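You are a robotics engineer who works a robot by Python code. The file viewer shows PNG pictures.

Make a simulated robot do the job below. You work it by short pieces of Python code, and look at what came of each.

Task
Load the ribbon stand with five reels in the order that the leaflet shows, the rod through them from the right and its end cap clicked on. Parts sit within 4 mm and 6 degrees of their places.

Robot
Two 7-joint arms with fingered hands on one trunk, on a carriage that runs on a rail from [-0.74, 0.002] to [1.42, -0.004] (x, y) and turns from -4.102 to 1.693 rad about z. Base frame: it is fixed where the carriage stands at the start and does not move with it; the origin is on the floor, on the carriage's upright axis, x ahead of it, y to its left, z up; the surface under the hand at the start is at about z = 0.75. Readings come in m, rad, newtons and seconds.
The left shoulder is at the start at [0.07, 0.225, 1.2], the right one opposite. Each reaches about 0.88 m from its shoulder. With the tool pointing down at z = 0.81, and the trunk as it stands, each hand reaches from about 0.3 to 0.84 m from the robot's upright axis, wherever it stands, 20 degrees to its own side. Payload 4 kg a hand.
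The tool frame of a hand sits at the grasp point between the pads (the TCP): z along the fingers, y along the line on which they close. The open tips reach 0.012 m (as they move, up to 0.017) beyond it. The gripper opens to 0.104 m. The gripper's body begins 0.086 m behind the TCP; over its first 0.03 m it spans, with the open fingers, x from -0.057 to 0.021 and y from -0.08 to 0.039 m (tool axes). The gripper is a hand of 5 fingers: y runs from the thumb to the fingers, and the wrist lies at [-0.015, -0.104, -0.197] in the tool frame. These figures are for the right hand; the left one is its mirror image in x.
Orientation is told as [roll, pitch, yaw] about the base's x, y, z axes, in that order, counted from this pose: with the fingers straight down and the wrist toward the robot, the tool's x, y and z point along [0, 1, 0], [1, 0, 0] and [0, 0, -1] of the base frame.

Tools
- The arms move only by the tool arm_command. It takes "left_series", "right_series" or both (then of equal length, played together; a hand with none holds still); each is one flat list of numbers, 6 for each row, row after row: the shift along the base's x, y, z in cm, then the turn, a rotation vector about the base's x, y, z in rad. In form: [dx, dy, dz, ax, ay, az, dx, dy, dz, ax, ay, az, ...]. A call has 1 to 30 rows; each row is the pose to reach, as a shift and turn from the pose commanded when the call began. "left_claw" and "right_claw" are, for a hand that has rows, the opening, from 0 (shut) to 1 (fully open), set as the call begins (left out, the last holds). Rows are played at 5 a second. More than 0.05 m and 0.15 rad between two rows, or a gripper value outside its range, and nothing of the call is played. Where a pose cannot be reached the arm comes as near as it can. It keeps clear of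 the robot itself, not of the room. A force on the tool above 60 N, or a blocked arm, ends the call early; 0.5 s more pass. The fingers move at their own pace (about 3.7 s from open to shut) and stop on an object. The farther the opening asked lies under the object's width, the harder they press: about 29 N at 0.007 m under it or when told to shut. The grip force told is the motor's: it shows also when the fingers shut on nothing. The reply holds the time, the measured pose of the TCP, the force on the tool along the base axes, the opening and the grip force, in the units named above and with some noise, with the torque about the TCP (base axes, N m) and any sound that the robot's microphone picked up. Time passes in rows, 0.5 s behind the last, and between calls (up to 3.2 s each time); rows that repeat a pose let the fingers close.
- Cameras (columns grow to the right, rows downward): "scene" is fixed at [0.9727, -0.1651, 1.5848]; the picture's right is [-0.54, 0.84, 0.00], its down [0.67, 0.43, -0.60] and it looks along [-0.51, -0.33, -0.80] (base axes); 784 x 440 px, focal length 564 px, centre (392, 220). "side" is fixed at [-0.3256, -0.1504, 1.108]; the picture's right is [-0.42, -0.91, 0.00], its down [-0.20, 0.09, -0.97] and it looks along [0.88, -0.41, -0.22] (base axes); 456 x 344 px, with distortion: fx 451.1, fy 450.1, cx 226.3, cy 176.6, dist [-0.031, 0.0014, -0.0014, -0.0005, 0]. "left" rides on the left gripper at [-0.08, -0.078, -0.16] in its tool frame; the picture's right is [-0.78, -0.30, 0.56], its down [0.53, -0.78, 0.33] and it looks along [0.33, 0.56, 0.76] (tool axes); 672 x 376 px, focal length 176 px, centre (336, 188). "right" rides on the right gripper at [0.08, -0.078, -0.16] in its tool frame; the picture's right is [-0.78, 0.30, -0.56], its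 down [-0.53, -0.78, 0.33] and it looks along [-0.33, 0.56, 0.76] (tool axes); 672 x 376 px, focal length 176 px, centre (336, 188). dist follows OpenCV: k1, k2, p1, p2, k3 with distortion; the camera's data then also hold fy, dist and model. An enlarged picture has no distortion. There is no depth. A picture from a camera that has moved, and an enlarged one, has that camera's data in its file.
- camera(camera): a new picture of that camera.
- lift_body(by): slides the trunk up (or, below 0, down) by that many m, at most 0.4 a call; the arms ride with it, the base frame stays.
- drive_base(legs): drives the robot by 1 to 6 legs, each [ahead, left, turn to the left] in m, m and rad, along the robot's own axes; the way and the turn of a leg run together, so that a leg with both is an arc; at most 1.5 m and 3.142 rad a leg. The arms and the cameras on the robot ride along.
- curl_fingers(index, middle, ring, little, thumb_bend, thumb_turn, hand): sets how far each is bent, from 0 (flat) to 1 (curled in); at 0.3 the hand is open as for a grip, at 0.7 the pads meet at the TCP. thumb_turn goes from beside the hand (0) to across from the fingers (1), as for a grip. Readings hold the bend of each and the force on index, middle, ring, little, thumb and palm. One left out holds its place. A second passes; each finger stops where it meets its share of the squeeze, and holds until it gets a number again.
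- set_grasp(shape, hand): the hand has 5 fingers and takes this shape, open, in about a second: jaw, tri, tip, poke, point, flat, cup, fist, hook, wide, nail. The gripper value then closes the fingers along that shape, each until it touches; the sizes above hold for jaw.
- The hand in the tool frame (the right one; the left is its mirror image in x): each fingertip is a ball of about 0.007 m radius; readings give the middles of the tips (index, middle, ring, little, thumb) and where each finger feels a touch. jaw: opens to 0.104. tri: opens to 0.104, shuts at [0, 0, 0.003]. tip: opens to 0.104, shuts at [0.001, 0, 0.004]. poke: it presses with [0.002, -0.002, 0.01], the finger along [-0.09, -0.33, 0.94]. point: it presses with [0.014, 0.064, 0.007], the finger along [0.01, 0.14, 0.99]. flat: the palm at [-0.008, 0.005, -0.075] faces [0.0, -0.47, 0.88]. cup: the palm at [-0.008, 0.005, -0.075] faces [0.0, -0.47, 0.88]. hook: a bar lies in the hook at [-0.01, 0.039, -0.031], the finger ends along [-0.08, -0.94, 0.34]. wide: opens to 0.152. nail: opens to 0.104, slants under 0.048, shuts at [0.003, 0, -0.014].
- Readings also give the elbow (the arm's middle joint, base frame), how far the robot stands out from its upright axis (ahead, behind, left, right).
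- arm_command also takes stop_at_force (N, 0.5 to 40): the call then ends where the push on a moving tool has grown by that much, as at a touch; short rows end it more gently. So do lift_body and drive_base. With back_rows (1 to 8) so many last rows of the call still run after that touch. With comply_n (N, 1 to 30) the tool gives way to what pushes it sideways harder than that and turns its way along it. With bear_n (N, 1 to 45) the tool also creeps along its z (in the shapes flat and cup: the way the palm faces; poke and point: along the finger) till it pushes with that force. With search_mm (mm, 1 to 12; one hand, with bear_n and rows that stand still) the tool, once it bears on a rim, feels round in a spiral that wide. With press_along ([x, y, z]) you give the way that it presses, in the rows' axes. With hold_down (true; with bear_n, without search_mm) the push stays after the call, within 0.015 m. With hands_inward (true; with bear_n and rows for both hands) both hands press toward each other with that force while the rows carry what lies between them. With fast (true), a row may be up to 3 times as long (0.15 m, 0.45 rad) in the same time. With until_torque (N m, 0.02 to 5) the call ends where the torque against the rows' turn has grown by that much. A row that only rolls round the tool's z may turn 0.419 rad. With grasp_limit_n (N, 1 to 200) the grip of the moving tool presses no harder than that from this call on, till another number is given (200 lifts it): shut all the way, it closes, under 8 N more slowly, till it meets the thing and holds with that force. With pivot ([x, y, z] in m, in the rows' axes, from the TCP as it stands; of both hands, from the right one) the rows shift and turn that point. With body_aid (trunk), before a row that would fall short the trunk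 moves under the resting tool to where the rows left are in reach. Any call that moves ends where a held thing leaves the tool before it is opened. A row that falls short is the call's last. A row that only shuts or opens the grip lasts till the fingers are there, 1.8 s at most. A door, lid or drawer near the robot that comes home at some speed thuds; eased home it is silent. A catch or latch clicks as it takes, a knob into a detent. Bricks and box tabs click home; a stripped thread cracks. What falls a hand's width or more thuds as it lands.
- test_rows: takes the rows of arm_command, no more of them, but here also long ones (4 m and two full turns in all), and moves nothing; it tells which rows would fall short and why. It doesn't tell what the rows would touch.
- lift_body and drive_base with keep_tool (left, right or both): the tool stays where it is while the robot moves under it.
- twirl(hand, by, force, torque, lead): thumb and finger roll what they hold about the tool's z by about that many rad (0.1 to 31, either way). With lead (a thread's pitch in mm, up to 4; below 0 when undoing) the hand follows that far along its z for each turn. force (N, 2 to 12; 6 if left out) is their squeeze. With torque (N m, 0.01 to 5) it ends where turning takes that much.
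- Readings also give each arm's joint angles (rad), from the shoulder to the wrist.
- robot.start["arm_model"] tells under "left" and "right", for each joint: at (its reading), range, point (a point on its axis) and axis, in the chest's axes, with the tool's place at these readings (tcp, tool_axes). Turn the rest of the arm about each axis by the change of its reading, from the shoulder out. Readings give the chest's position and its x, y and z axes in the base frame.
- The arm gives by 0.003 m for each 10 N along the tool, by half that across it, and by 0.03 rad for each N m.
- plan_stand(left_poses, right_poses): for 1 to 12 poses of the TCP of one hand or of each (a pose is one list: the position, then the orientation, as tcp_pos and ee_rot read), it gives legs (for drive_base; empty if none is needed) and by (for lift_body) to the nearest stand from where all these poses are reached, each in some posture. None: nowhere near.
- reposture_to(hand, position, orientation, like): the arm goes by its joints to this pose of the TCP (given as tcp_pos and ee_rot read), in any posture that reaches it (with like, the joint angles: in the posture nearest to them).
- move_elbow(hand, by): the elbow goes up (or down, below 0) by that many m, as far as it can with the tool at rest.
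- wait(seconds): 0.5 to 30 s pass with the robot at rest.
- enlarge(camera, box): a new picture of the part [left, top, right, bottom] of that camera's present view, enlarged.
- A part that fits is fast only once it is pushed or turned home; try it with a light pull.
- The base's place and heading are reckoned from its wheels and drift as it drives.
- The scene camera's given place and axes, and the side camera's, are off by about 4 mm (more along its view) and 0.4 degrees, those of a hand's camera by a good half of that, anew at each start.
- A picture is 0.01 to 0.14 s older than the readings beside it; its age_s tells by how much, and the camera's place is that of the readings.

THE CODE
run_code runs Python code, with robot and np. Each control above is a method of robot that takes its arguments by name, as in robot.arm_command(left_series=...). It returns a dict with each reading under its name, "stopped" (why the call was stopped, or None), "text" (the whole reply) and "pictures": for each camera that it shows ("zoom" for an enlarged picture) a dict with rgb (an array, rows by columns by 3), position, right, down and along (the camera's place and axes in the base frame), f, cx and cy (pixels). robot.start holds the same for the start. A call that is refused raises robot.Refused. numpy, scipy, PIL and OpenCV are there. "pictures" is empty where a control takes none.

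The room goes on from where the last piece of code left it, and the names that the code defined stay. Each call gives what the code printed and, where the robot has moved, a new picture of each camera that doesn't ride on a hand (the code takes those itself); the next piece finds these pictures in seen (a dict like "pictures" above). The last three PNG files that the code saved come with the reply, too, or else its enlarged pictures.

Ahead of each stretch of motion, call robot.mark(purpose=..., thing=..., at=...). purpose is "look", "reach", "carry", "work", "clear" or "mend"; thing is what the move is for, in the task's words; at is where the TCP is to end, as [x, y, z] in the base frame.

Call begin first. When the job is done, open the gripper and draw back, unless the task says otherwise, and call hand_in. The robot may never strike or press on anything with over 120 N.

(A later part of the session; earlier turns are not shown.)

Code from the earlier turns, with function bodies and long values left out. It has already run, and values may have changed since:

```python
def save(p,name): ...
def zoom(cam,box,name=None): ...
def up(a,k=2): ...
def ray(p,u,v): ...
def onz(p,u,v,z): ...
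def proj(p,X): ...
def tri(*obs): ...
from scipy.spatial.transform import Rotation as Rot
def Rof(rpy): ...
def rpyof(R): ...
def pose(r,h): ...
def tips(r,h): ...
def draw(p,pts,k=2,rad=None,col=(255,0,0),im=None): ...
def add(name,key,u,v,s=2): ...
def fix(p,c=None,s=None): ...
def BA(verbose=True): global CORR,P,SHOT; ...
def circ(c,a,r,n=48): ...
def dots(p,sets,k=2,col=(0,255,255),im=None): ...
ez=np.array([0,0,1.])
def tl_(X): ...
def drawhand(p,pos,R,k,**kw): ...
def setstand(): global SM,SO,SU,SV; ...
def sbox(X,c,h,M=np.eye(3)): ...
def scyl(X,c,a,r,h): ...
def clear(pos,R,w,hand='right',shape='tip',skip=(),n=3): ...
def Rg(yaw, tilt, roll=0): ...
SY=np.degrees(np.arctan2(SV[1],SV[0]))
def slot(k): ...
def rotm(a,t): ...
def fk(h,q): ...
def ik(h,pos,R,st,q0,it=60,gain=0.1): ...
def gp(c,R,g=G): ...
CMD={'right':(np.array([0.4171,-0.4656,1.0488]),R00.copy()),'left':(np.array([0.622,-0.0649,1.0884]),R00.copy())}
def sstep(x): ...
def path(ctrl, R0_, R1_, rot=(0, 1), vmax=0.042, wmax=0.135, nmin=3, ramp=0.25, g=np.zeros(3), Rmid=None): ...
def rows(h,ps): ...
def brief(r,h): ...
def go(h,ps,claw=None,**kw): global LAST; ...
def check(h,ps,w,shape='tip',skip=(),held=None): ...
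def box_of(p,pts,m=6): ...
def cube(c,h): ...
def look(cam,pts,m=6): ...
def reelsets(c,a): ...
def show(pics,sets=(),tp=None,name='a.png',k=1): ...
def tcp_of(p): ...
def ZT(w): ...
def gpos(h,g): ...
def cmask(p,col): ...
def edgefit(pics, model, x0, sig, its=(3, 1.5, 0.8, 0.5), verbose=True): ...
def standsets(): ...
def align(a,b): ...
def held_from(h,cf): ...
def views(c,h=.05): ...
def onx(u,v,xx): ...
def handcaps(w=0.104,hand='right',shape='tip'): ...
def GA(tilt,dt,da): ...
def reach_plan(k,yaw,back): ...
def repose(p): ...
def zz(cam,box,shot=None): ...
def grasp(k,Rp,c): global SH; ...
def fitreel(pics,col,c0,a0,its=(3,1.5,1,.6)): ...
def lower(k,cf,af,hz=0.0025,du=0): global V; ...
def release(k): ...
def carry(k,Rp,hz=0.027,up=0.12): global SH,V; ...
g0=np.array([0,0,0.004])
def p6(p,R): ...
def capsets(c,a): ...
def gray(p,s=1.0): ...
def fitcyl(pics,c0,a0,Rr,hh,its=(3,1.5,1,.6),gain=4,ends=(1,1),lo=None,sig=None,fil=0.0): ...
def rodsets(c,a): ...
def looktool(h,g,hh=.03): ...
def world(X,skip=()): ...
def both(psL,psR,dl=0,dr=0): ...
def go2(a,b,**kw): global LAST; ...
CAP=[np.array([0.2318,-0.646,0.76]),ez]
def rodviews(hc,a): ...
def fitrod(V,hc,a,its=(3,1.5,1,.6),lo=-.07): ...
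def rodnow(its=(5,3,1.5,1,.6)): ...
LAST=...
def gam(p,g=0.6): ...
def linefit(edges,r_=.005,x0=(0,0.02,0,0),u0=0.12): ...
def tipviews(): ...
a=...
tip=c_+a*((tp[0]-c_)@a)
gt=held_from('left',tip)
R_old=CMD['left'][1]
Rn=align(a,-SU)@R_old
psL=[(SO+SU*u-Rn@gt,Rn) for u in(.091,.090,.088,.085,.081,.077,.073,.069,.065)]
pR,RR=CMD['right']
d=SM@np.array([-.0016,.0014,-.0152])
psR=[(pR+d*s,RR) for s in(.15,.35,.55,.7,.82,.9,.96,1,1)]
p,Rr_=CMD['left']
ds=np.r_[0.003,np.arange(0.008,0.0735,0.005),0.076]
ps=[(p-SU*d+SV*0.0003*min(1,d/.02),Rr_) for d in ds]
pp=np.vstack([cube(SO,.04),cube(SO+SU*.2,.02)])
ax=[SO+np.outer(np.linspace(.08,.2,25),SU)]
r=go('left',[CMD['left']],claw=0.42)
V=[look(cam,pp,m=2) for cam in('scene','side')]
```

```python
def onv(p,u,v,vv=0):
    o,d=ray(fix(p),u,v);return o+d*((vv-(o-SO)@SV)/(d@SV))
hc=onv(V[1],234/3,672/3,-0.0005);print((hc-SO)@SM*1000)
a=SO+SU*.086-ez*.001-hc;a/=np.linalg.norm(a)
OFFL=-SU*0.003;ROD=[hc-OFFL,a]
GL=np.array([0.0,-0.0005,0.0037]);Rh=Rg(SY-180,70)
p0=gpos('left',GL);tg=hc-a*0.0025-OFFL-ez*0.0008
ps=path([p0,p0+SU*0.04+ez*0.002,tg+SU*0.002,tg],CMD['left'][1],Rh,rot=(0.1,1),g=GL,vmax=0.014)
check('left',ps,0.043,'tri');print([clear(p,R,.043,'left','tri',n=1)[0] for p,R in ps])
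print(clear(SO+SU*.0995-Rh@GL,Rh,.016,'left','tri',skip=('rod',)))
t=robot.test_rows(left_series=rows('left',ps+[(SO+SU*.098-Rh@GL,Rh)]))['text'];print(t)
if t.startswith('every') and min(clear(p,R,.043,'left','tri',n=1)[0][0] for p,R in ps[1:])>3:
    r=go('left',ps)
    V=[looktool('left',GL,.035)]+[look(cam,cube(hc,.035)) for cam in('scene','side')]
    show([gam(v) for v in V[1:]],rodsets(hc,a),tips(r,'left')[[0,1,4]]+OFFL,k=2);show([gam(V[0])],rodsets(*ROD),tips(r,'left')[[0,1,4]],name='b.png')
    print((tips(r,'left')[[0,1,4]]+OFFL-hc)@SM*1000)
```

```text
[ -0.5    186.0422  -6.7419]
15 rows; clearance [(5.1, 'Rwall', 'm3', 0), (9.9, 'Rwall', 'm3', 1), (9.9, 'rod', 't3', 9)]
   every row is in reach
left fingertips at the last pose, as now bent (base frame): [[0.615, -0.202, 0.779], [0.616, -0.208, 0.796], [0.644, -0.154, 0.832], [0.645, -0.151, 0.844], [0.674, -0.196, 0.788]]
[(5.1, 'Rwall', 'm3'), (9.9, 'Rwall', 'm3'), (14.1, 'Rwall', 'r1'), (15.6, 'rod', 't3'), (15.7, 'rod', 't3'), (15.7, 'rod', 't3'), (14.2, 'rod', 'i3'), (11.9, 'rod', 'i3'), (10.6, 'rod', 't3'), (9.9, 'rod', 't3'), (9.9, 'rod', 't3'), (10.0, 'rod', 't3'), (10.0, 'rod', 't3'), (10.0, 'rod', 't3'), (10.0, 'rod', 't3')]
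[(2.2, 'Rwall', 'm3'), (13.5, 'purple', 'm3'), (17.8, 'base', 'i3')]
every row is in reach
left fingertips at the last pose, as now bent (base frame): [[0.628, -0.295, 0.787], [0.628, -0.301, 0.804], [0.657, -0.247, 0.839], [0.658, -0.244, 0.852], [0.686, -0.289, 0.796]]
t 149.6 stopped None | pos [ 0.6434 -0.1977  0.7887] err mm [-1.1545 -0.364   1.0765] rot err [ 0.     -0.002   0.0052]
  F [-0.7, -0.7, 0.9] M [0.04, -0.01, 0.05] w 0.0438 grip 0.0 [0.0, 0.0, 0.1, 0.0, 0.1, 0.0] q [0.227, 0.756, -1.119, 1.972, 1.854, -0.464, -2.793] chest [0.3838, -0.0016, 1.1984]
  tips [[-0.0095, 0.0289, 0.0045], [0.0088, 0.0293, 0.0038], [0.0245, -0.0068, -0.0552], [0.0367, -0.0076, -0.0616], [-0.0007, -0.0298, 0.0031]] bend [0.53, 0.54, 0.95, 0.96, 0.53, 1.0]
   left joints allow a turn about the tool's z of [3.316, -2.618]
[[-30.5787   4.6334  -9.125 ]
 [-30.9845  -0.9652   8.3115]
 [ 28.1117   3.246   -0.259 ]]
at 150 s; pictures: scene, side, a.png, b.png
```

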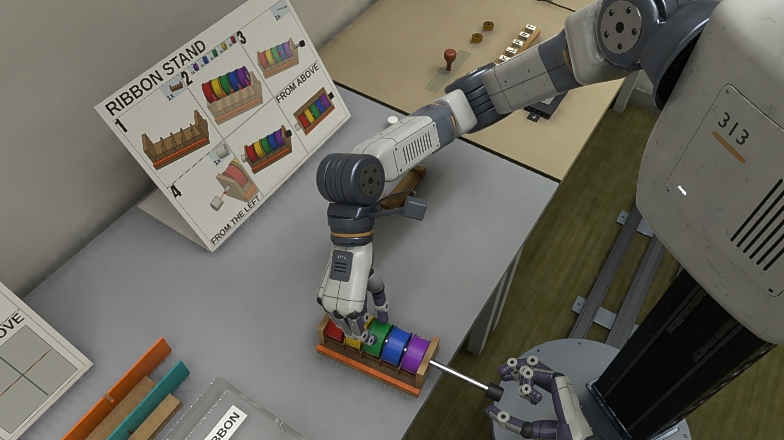

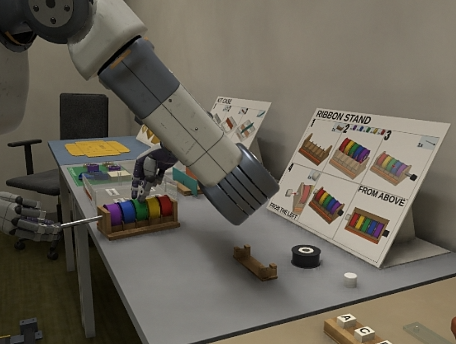

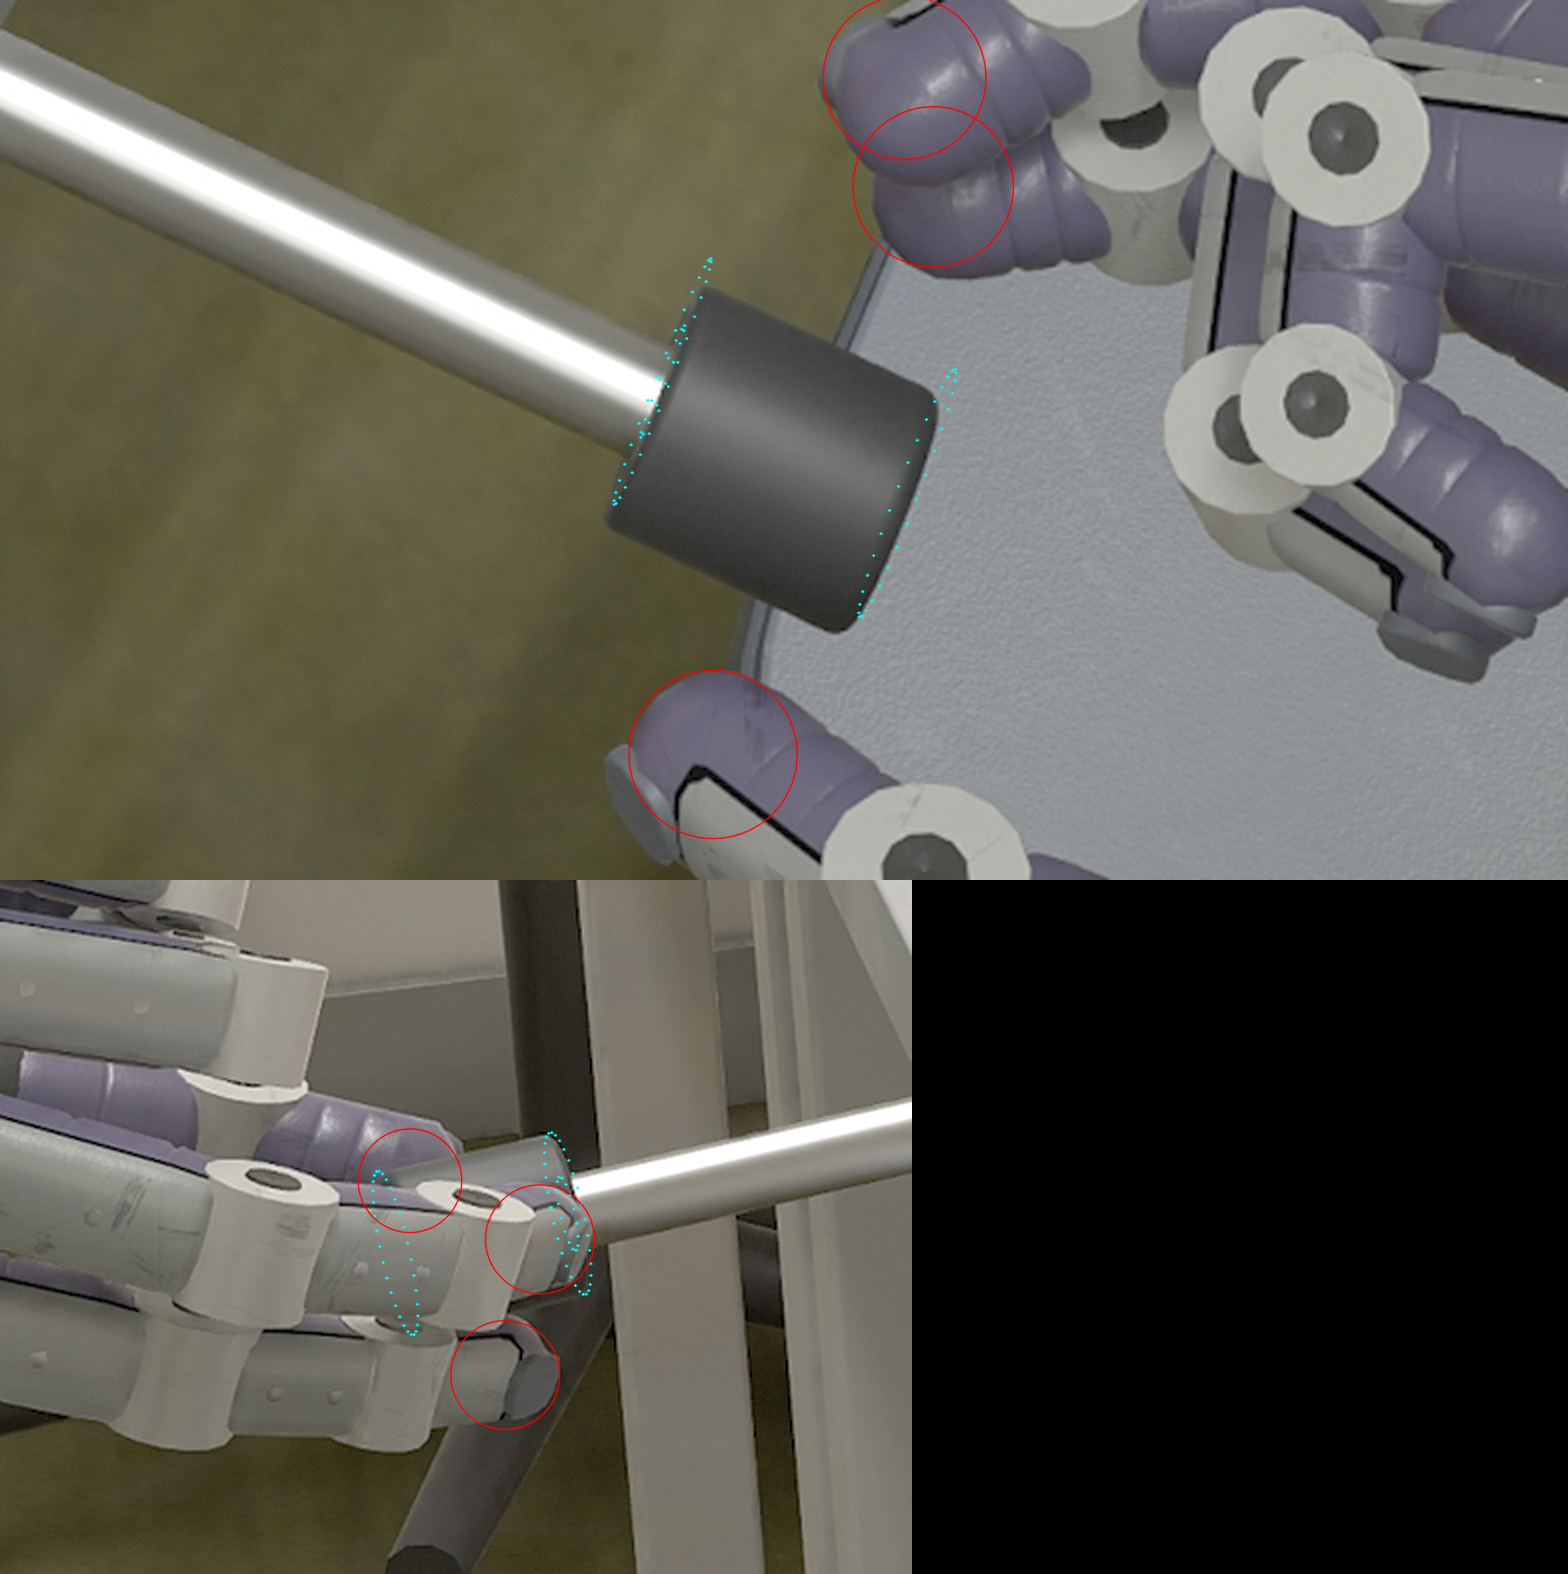

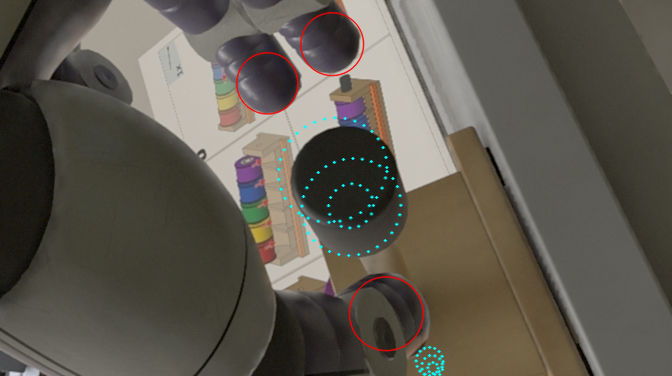

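```python
p,Rr_=CMD['left']
r=go('left',[(p+SV*0.0012-SU*0.0005-ez*.0005,Rr_)]*7,claw=0.0,grasp_limit_n=15)
V=[look(cam,np.vstack([cube(SO+SU*.085,.01),cube(SO+SU*.2,.012)]),m=2) for cam in('scene','side')]
show([gam(V[0])],standsets()+ax,k=2);show([gam(V[1])],standsets()+ax,k=2,name='b.png')
```

```text
t 151.4 stopped None | pos [ 0.6448 -0.1989  0.7897] err mm [-1.0103 -1.2281  2.5765] rot err [ 0.0003 -0.004   0.0052]
  F [-0.2, -0.4, 0.4] M [-0.03, -0.02, -0.04] w 0.0134 grip 15.0 [7.1, 6.5, 0.1, 0.1, 13.5, 0.1] q [0.229, 0.754, -1.119, 1.97, 1.852, -0.466, -2.789] chest [0.3837, -0.0015, 1.1984]
  tips [[-0.0075, 0.0131, 0.0039], [0.0084, 0.0119, 0.0042], [0.0242, -0.0075, -0.0598], [0.0366, -0.0085, -0.0664], [0.0, -0.0173, 0.0026]] bend [0.65, 0.66, 0.98, 0.99, 0.63, 1.0]
   left_mean force [-0.05, 0.19, -0.06]
   left_touch [[-0.0064, 0.009, 0.002], [0.0056, 0.0083, 0.0075], None, None, [-0.0005, -0.0117, 0.0026]]
   right_mean force [-0.02, -0.09, 0.35]
   left joints allow a turn about the tool's z of [3.316, -2.618]
at 152 s; pictures: scene, side, a.png, b.png
```

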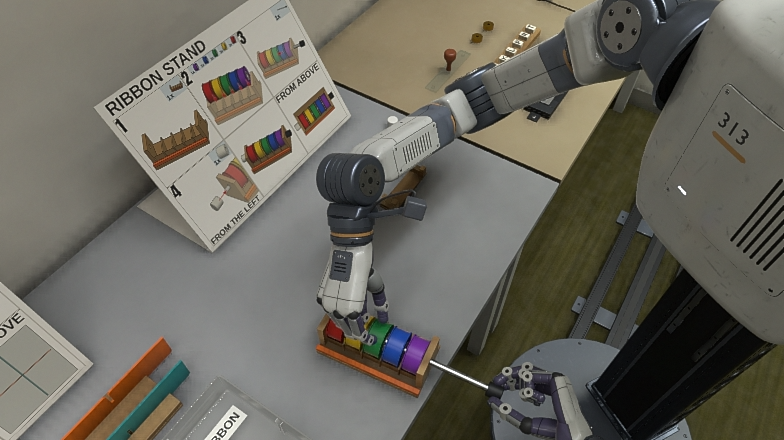

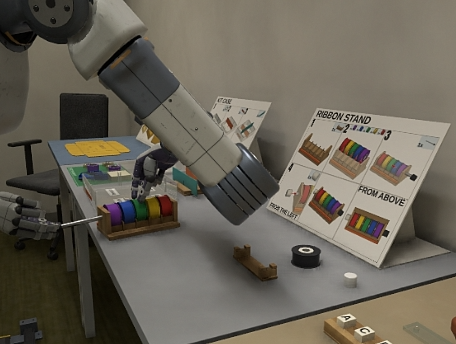

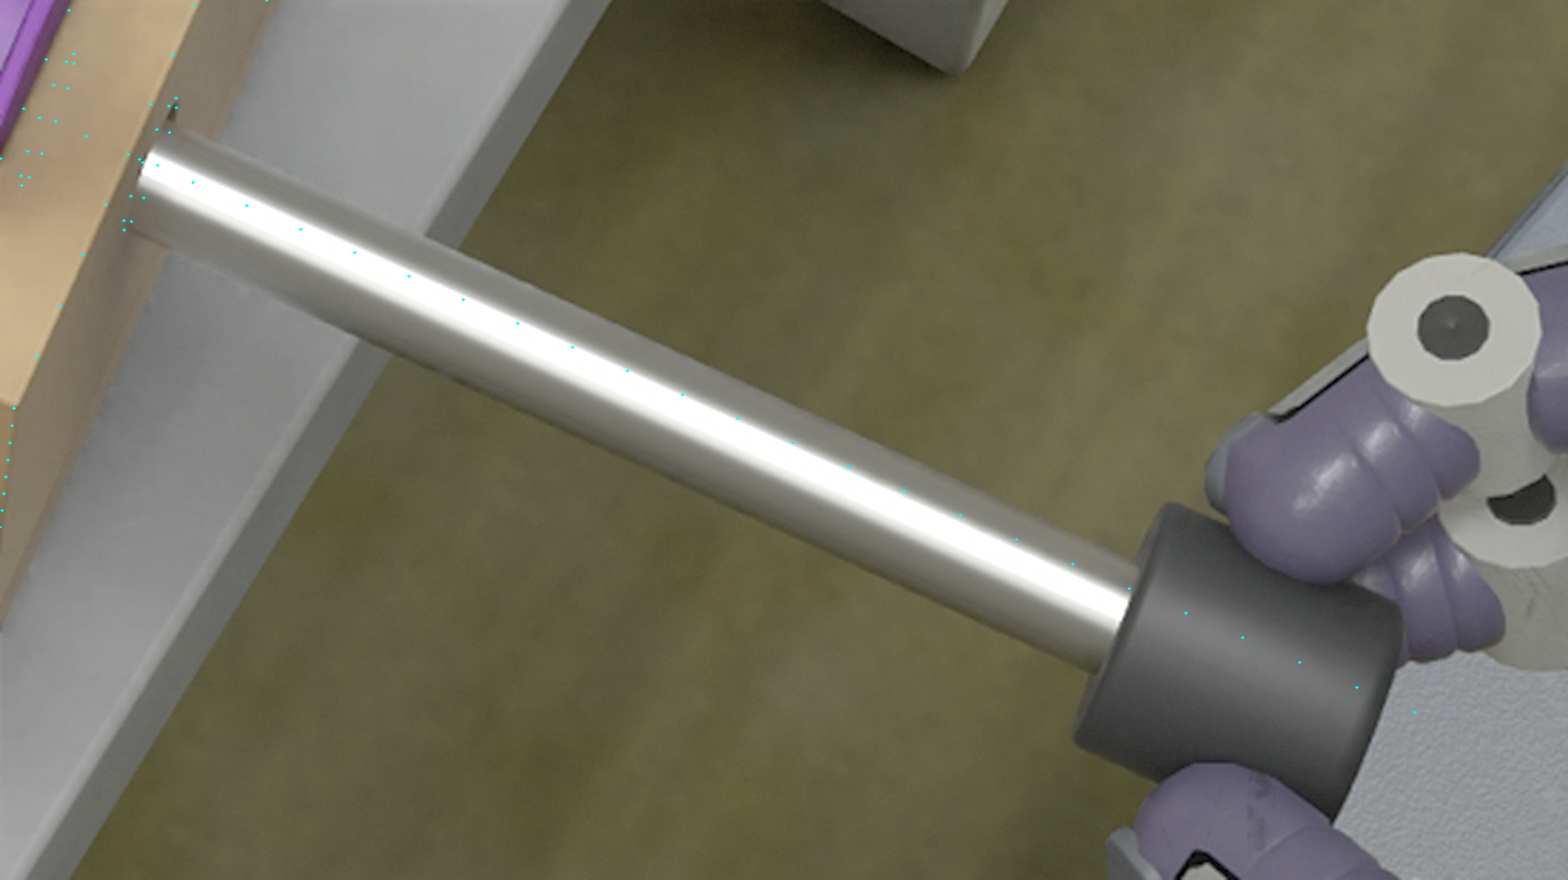

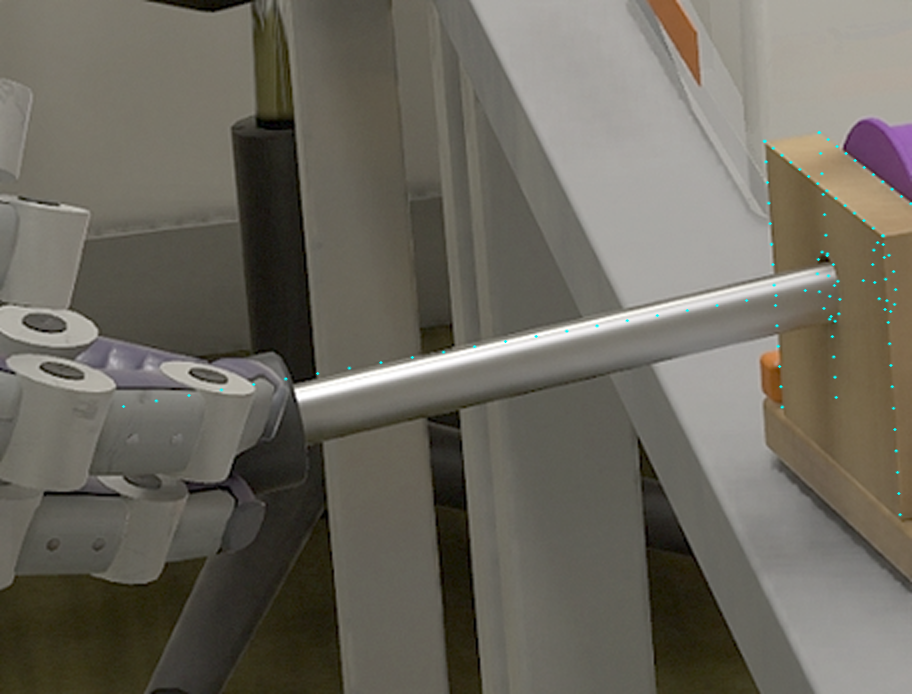

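```python
c_,a=linefit([(V[0],426,235),(V[0],1135,564),(V[0],358,340),(V[0],1090,672),(V[1],776,273),(V[1],298,384),(V[1],778,333),(V[1],308,446)],r_=.0048,x0=(0,0,0,0))
hf=c_+a*((0.1752-0.12)/(a@SU));print((hf-SO)@SM*1000,np.degrees(a@SM))
gh=held_from('left',hf);R_old=CMD['left'][1];Rn=align(a,-SU)@R_old;Rm=Rot.from_rotvec(Rot.from_matrix(Rn@R_old.T).as_rotvec()*.5).as_matrix()@R_old
ctr=SO-ez*0.0004
ps=[((hf+ctr+SU*.175)/2-Rm@gh,Rm)]+[(ctr+SU*u-Rn@gh,Rn) for u in np.r_[.1745,.172,np.arange(.168,.116,-.005),.115]]
robot.mark(purpose='work',thing='rod',at=[float(v) for v in ctr+SU*.086-Rn@gh])
r=go('left',ps,stop_at_force=3.5)
V=[look(cam,np.vstack([cube(SO+SU*.08,.012),cube(SO+SU*.14,.012)]),m=2) for cam in('scene','side')]
show([gam(V[0])],standsets()+ax,k=2);show([gam(V[1])],standsets()+ax,k=2,name='b.png')
```

```text
res [0.4193 0.0395 0.409  0.0541 0.1717 0.2859 0.1822 0.2807]
[  0.208  175.2     -6.7343] [  0.3082 -57.1733   3.7324]
t 154.8 stopped None | pos [ 0.6527 -0.2572  0.796 ] err mm [-1.0183  0.1797  1.2836] rot err [0.0025 0.0002 0.0016]
  F [-0.8, 0.5, 0.2] M [0.0, -0.01, -0.02] w 0.0126 grip 15.1 [7.8, 7.2, 0.0, 0.0, 15.1, 0.1] q [0.438, 0.627, -1.237, 1.89, 1.662, -0.461, -2.452] chest [0.3837, -0.0016, 1.1988]
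  tips [[-0.0075, 0.0131, 0.0039], [0.0084, 0.0119, 0.0042], [0.0252, -0.0039, -0.0647], [0.0375, -0.0046, -0.0712], [-0.0002, -0.0163, 0.0031]] bend [0.65, 0.66, 1.0, 1.0, 0.63, 1.0]
   left_touch [[-0.0065, 0.0089, 0.0039], [0.0056, 0.0086, 0.0063], None, None, [-0.0005, -0.0107, 0.0036]]
   left joints allow a turn about the tool's z of [3.491, -2.443]
at 155 s; pictures: scene, side, a.png, b.png
```

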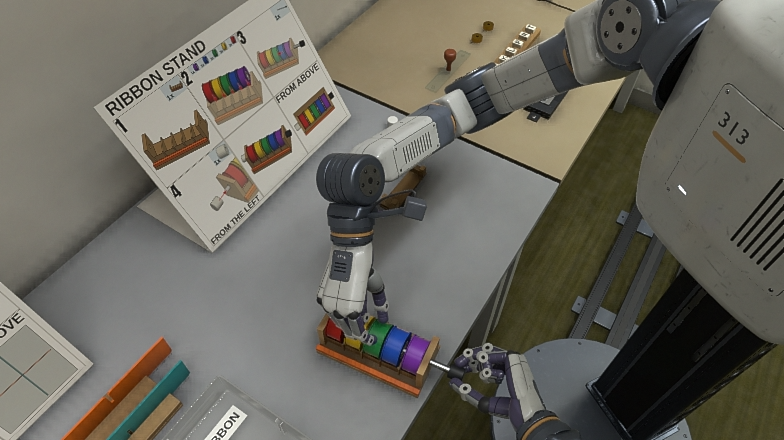

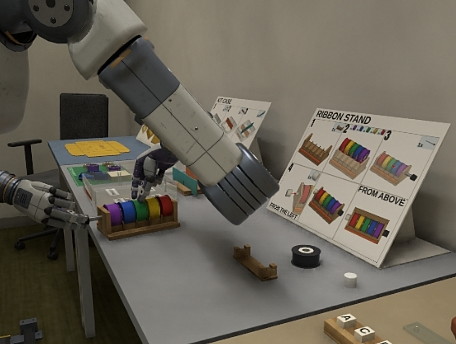

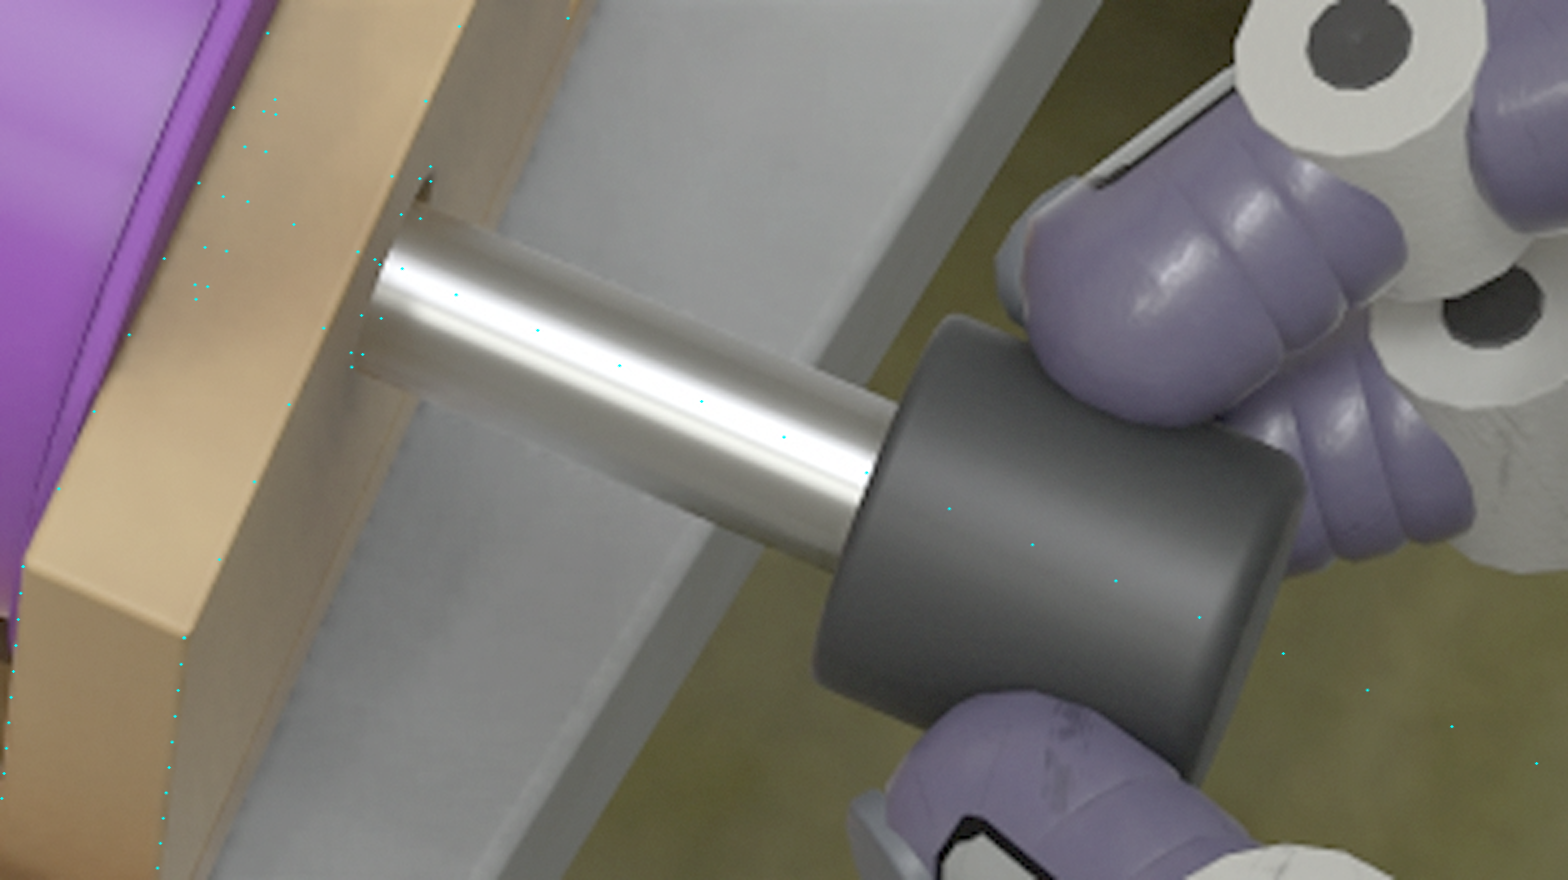

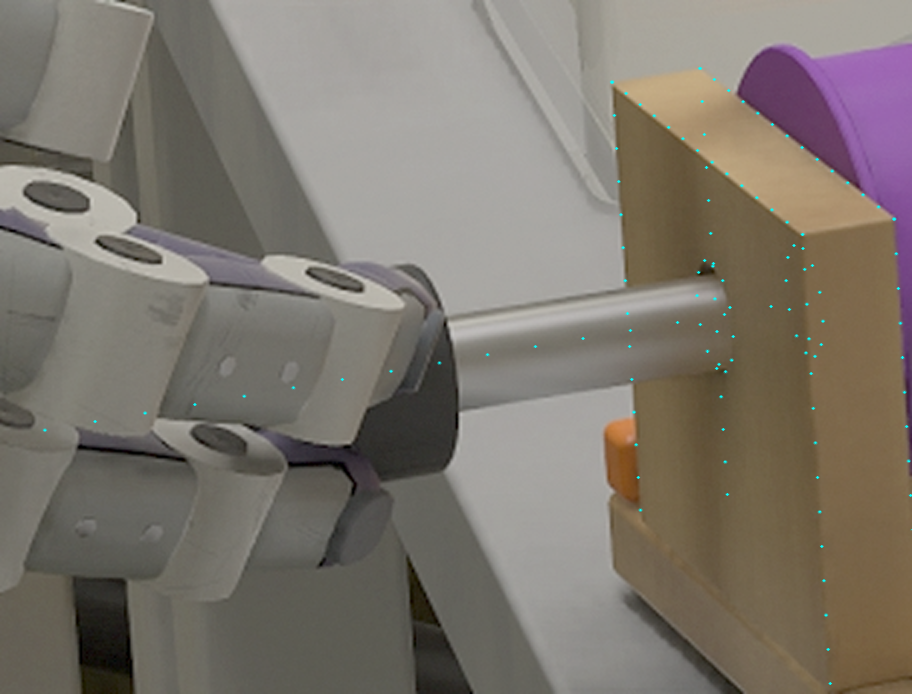

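```python
ps=[(ctr-SV*0.0003+SU*u-Rn@gh,Rn) for u in (.113,.110,.107,.104,.101,.098,.095,.092,.0895,.0875,.0862)]
r=go('left',ps,stop_at_force=3.5)
V=[look(cam,cube(SO+SU*.09,.035),m=2) for cam in('scene','side')]+[look('scene',cube(SO-SU*.09,.04),m=2),look('right',cube(SO,.11))]
show([gam(v) for v in V],standsets()+ax,k=1)
```

```text
t 157.3 stopped None | pos [ 0.6558 -0.2849  0.7981] err mm [-1.4516  1.0637  3.3836] rot err [0.0016 0.     0.0016]
  F [-1.2, -0.3, -0.4] M [0.0, 0.02, -0.02] w 0.0124 grip 15.2 [8.8, 7.1, 0.1, 0.1, 15.3, 0.0] q [0.489, 0.552, -1.257, 1.82, 1.655, -0.463, -2.424] chest [0.3846, -0.0009, 1.1992]
  tips [[-0.0094, 0.0128, 0.0037], [0.0084, 0.0119, 0.0042], [0.0252, -0.0043, -0.0665], [0.0375, -0.0046, -0.0712], [-0.0002, -0.0173, 0.0036]] bend [0.65, 0.66, 1.0, 1.0, 0.63, 1.0]
   left_touch [[-0.0074, 0.0083, 0.0032], [0.0063, 0.0082, 0.0085], None, None, [-0.0014, -0.0128, 0.0037]]
   left joints allow a turn about the tool's z of [3.491, -2.269]
at 157 s; pictures: scene, side, a.png
```

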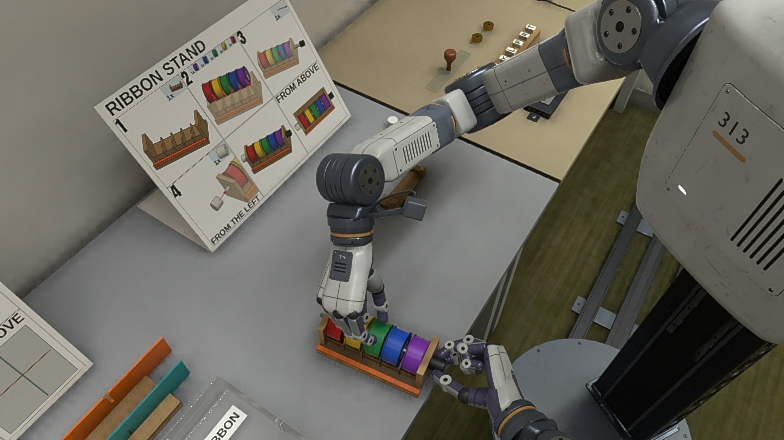

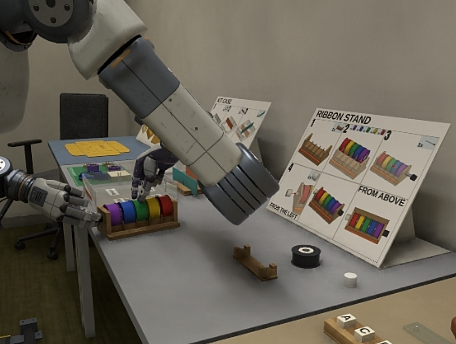

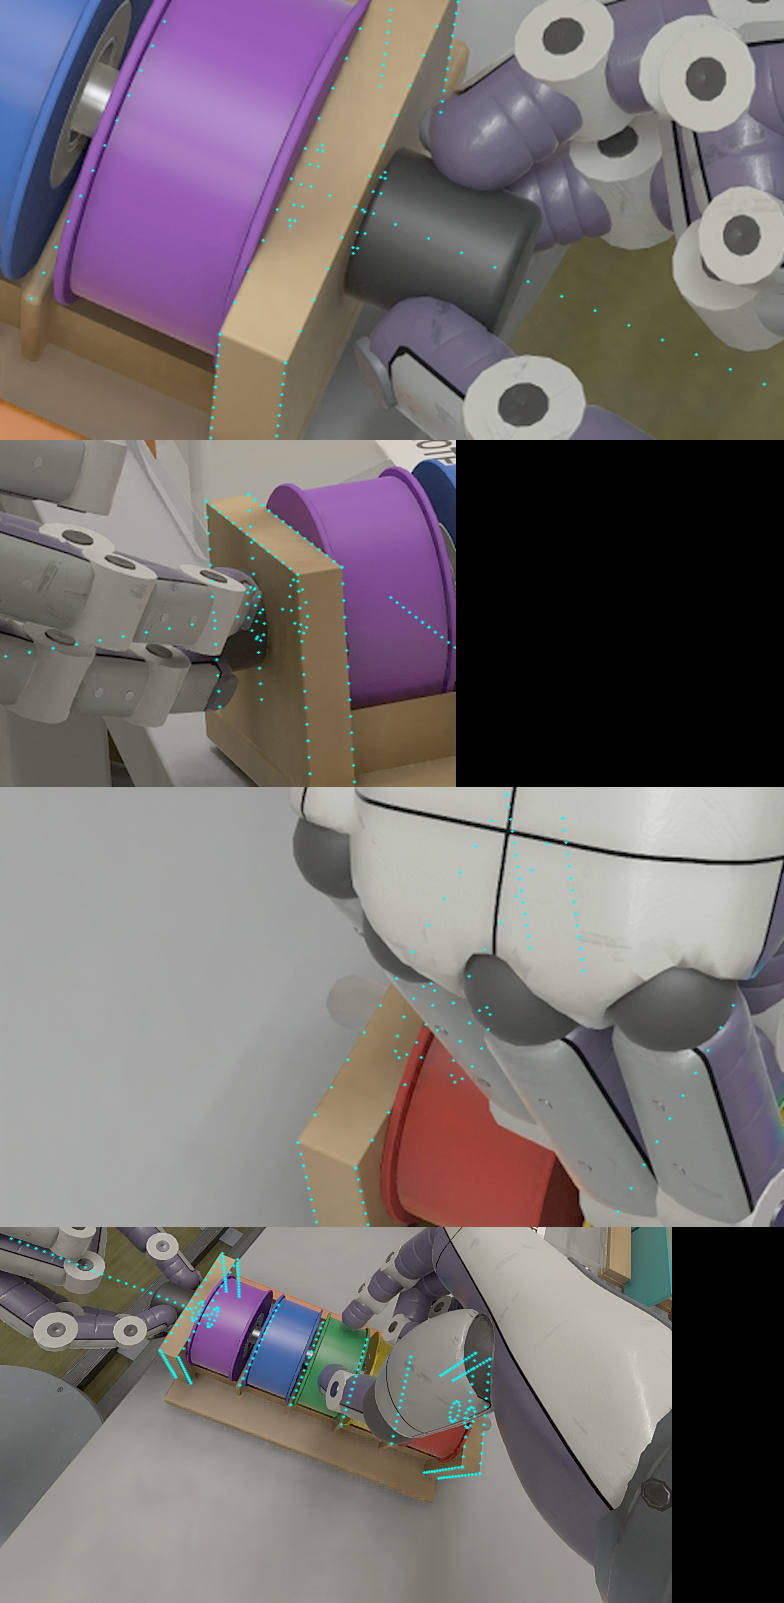

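```python
ROD=[SO+SU*0.098-ez*.001,-SU]
for yaw in(-45,-30,-15,0):
    Rc=Rg(yaw,-40);print(yaw,clear(CAP[0]-Rc@g0,Rc,.035,skip=('cap',)),ik('right',CAP[0],Rc,(0.384,-0.556,1.2),LAST['right_joint angles'])[:4])
Rc=Rg(-25,-40);GC=np.array([0.0005,-0.0005,0.0042])+Rc.T@(-ez*0.0025)
cc=CAP[0];p0=gpos('right',GC);hov=cc+ez*0.028
ps=path([p0,p0+ez*0.08,(p0+hov)/2+ez*0.09,hov+ez*0.09,hov],CMD['right'][1],Rc,rot=(0.12,0.88),g=GC,vmax=0.04)
check('right',ps,0.035)
t=robot.test_rows(right_series=rows('right',ps+[(cc-Rc@GC,Rc)]))['text']
if t.startswith('every'):
    robot.mark(purpose='reach',thing='end cap',at=[float(x) for x in cc-Rc@GC])
    r=go('right',ps,claw=0.35);brief(r,'left')
    V=[looktool('right',GC+Rc.T@(-ez*.015),.04)]+[look(cam,cube(cc+ez*.015,.04)) for cam in('scene','side')]
    show([gam(v) for v in V],capsets(cc,ez),tips(r,'right')[[0,4]],k=1)
    W=[look('scene',cube(SO-SU*.09,.03),m=2),look('scene',cube(SO,.12),m=2)]
    show(W,rodsets(*ROD)[3:]+standsets(),name='b.png')
```

```text
-45 [(11.2, 'table', 't3'), (31.2, 'black', 'i1'), (64.5, 'holder', 'cam')] (array([-0.7046,  0.2338,  0.7632,  1.9924,  0.1503, -0.739 , -0.349 ]), np.float64(4.3718856826811734e-16), np.float64(0.44735570254154533), array([ 0.1052, -0.2002,  0.9411]))
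-30 [(11.2, 'table', 't3'), (32.4, 'black', 'i1'), (64.7, 'holder', 'palm')] (array([-0.8016,  0.2712,  0.8112,  1.9433,  0.5865, -0.5724, -0.7925]), np.float64(2.877325019969749e-16), np.float64(0.3502720317574306), array([ 0.0799, -0.1995,  0.965 ]))
-15 [(11.2, 'table', 't3'), (35.5, 'black', 'i1'), (63.6, 'holder', 'palm')] (array([-0.9366,  0.3856,  0.8077,  1.8564,  1.1666, -0.4577, -1.3338]), np.float64(1.1635468088739728e-15), np.float64(0.21532256271081185), array([ 0.0453, -0.2207,  1.0054]))
0 [(11.2, 'table', 't3'), (42.3, 'black', 'i1'), (57.2, 'letters', 'cam')] (array([-0.6185,  0.2228,  1.0938,  1.7388,  1.3801, -1.0127, -1.967 ]), np.float64(2.125301723130198e-16), np.float64(0.5334295233828473), array([ 0.1209, -0.2102,  0.9277]))
21 rows; clearance [(5.4, 'green', 'i3', 0), (11.4, 'green', 'i3', 1), (17.0, 'cap', 't3', 20)]
   every row is in reach
right fingertips at the last pose, as now bent (base frame): [[0.248, -0.655, 0.792], [0.24, -0.622, 0.836], [0.235, -0.627, 0.853], [0.232, -0.631, 0.866], [0.216, -0.639, 0.792]]
t 161.9 stopped None | pos [ 0.2332 -0.6464  0.7944] err mm [-0.0322 -2.2883  0.3612] rot err [-0.003  -0.0019  0.0003]
  F [-0.2, 0.6, 0.3] M [0.02, 0.02, 0.01] w 0.0374 grip 0.0 [0.0, 0.1, 0.0, 0.1, 0.0, 0.0] q [-0.894, 0.314, 0.871, 2.012, 0.756, -0.592, -0.885] chest [0.3846, -0.0008, 1.1989]
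  tips [[0.0, 0.0251, 0.0037], [-0.0092, -0.0039, -0.0474], [-0.0249, -0.0075, -0.0549], [-0.0372, -0.0078, -0.0616], [-0.0006, -0.0257, 0.0027]] bend [0.56, 0.93, 0.95, 0.96, 0.57, 1.0]
   left_touch [[-0.0071, 0.0079, 0.0024], [0.0062, 0.0084, 0.0072], None, None, [-0.0004, -0.0115, 0.0026]]
   right joints allow a turn about the tool's z of [0.698, -3.142]
t 161.9 stopped None | pos [ 0.6558 -0.2848  0.798 ] err mm [-1.4516  1.1637  3.2836] rot err [0.0016 0.     0.0016]
  F [0.0, 0.0, -0.4] M [-0.02, -0.02, -0.02] w 0.0124 grip 15.3 [8.4, 7.2, 0.0, 0.1, 15.0, 0.0] q [0.49, 0.553, -1.257, 1.82, 1.653, -0.463, -2.421] chest [0.3846, -0.0008, 1.1989]
  tips [[-0.0095, 0.0127, 0.0038], [0.0084, 0.0119, 0.0042], [0.0252, -0.0043, -0.0665], [0.0375, -0.0046, -0.0712], [-0.0002, -0.0173, 0.0036]] bend [0.65, 0.66, 1.0, 1.0, 0.63, 1.0]
   left_touch [[-0.0071, 0.0079, 0.0024], [0.0062, 0.0084, 0.0072], None, None, [-0.0004, -0.0115, 0.0026]]
   right joints allow a turn about the tool's z of [0.698, -3.142]
at 162 s; pictures: scene, side, a.png, b.png
```

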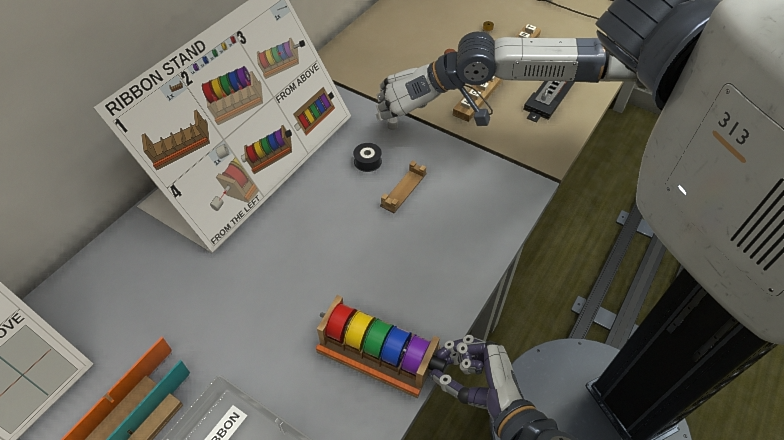

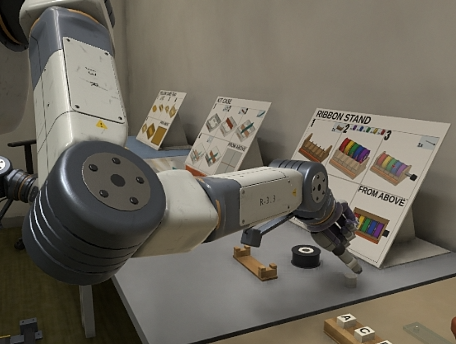

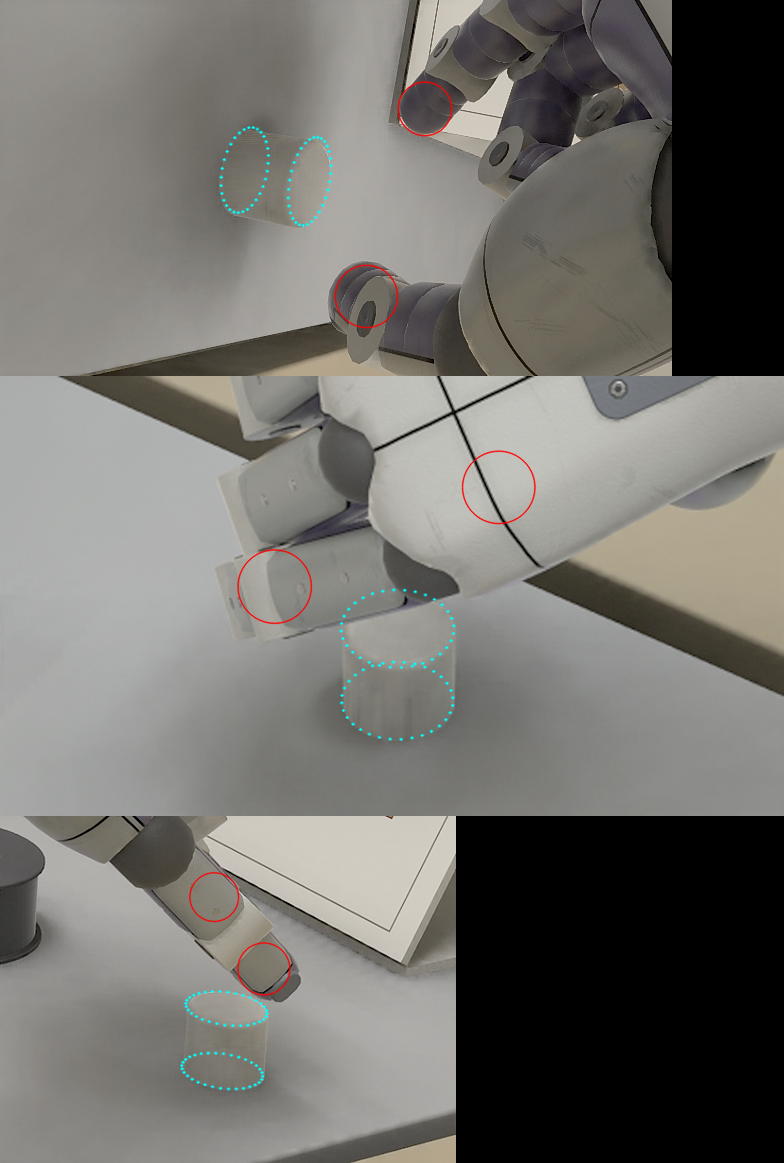

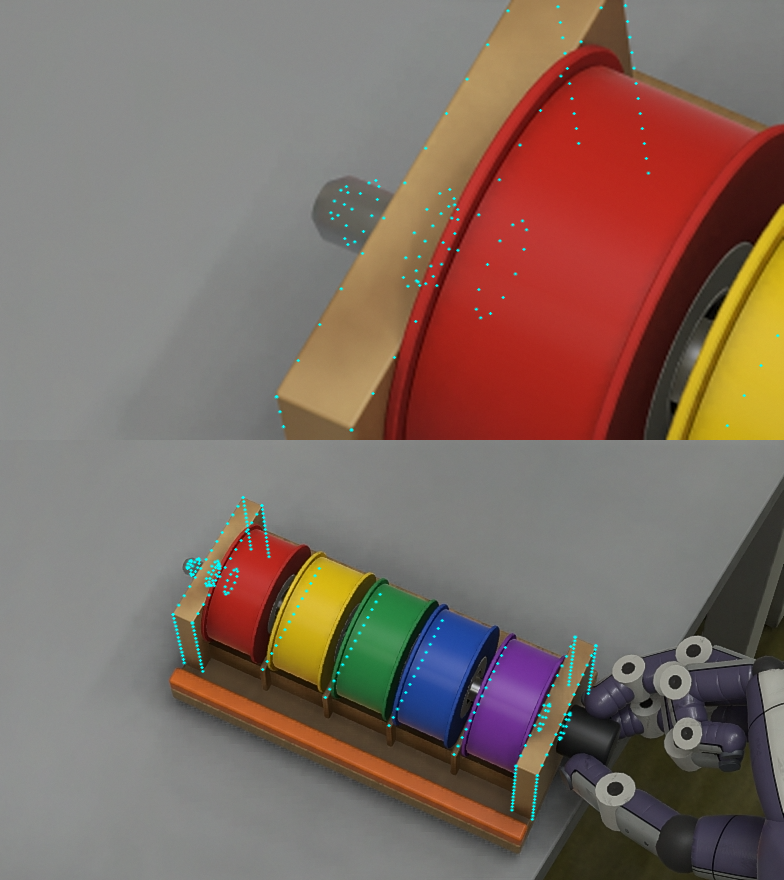

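```python
x,R=pose(LAST,'right');err=x-CMD['right'][0]
tdir=np.cross(ez,Rc[:,1]);print(tdir)
tg=cc-err+tdir*0.0003
ps=path([gpos('right',GC),tg+ez*0.014,tg],Rc,Rc,vmax=0.008,g=GC)
r=go('right',ps)
V=[looktool('right',GC,.03),look('side',cube(cc,.03))]
cf,af=fitcyl(V[:1],cc,-ez,.011,.01,ends=(1,1),fil=.002,gain=12,its=(2,1,.6),sig=np.array([.003,.003,.001,.005,.005]));print((cf-cc)*1000)
show([gam(v) for v in V],capsets(cc,ez),tips(r,'right')[[0,4]],k=2)
print('tips: along, tangential, up',(tips(r,'right')[[0,4]]-cc)@np.array([Rc[:,1],tdir,ez]).T*1000)
```

```text
[ 0.4226  0.9063 -0.    ]
t 163.2 stopped None | pos [ 0.234  -0.6431  0.764 ] err mm [ 0.6088 -1.5485 -1.6776] rot err [-0.0034 -0.0028  0.0003]
  F [-0.7, 0.5, -0.1] M [-0.01, -0.02, 0.02] w 0.0374 grip 0.0 [0.0, 0.0, 0.0, 0.0, 0.0, 0.1] q [-0.871, 0.3, 0.817, 1.95, 0.738, -0.525, -0.913] chest [0.3845, -0.0009, 1.1989]
  tips [[0.0, 0.0251, 0.0037], [-0.0092, -0.0039, -0.0474], [-0.0249, -0.0075, -0.0549], [-0.0372, -0.0078, -0.0616], [-0.0006, -0.0257, 0.0027]] bend [0.56, 0.93, 0.95, 0.96, 0.57, 1.0]
   left_touch [[-0.006, 0.0077, 0.0031], [0.0056, 0.0079, 0.0073], None, None, [0.0001, -0.0127, 0.0034]]
   right joints allow a turn about the tool's z of [0.698, -2.793]
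   n [88] med res mm 0.094
[-0.2788  0.7356 -1.2667]
tips: along, tangential, up [[ 25.8802   1.1828   1.2705]
 [-24.9241   1.3512   2.2187]]
at 163 s; pictures: scene, side, a.png
```

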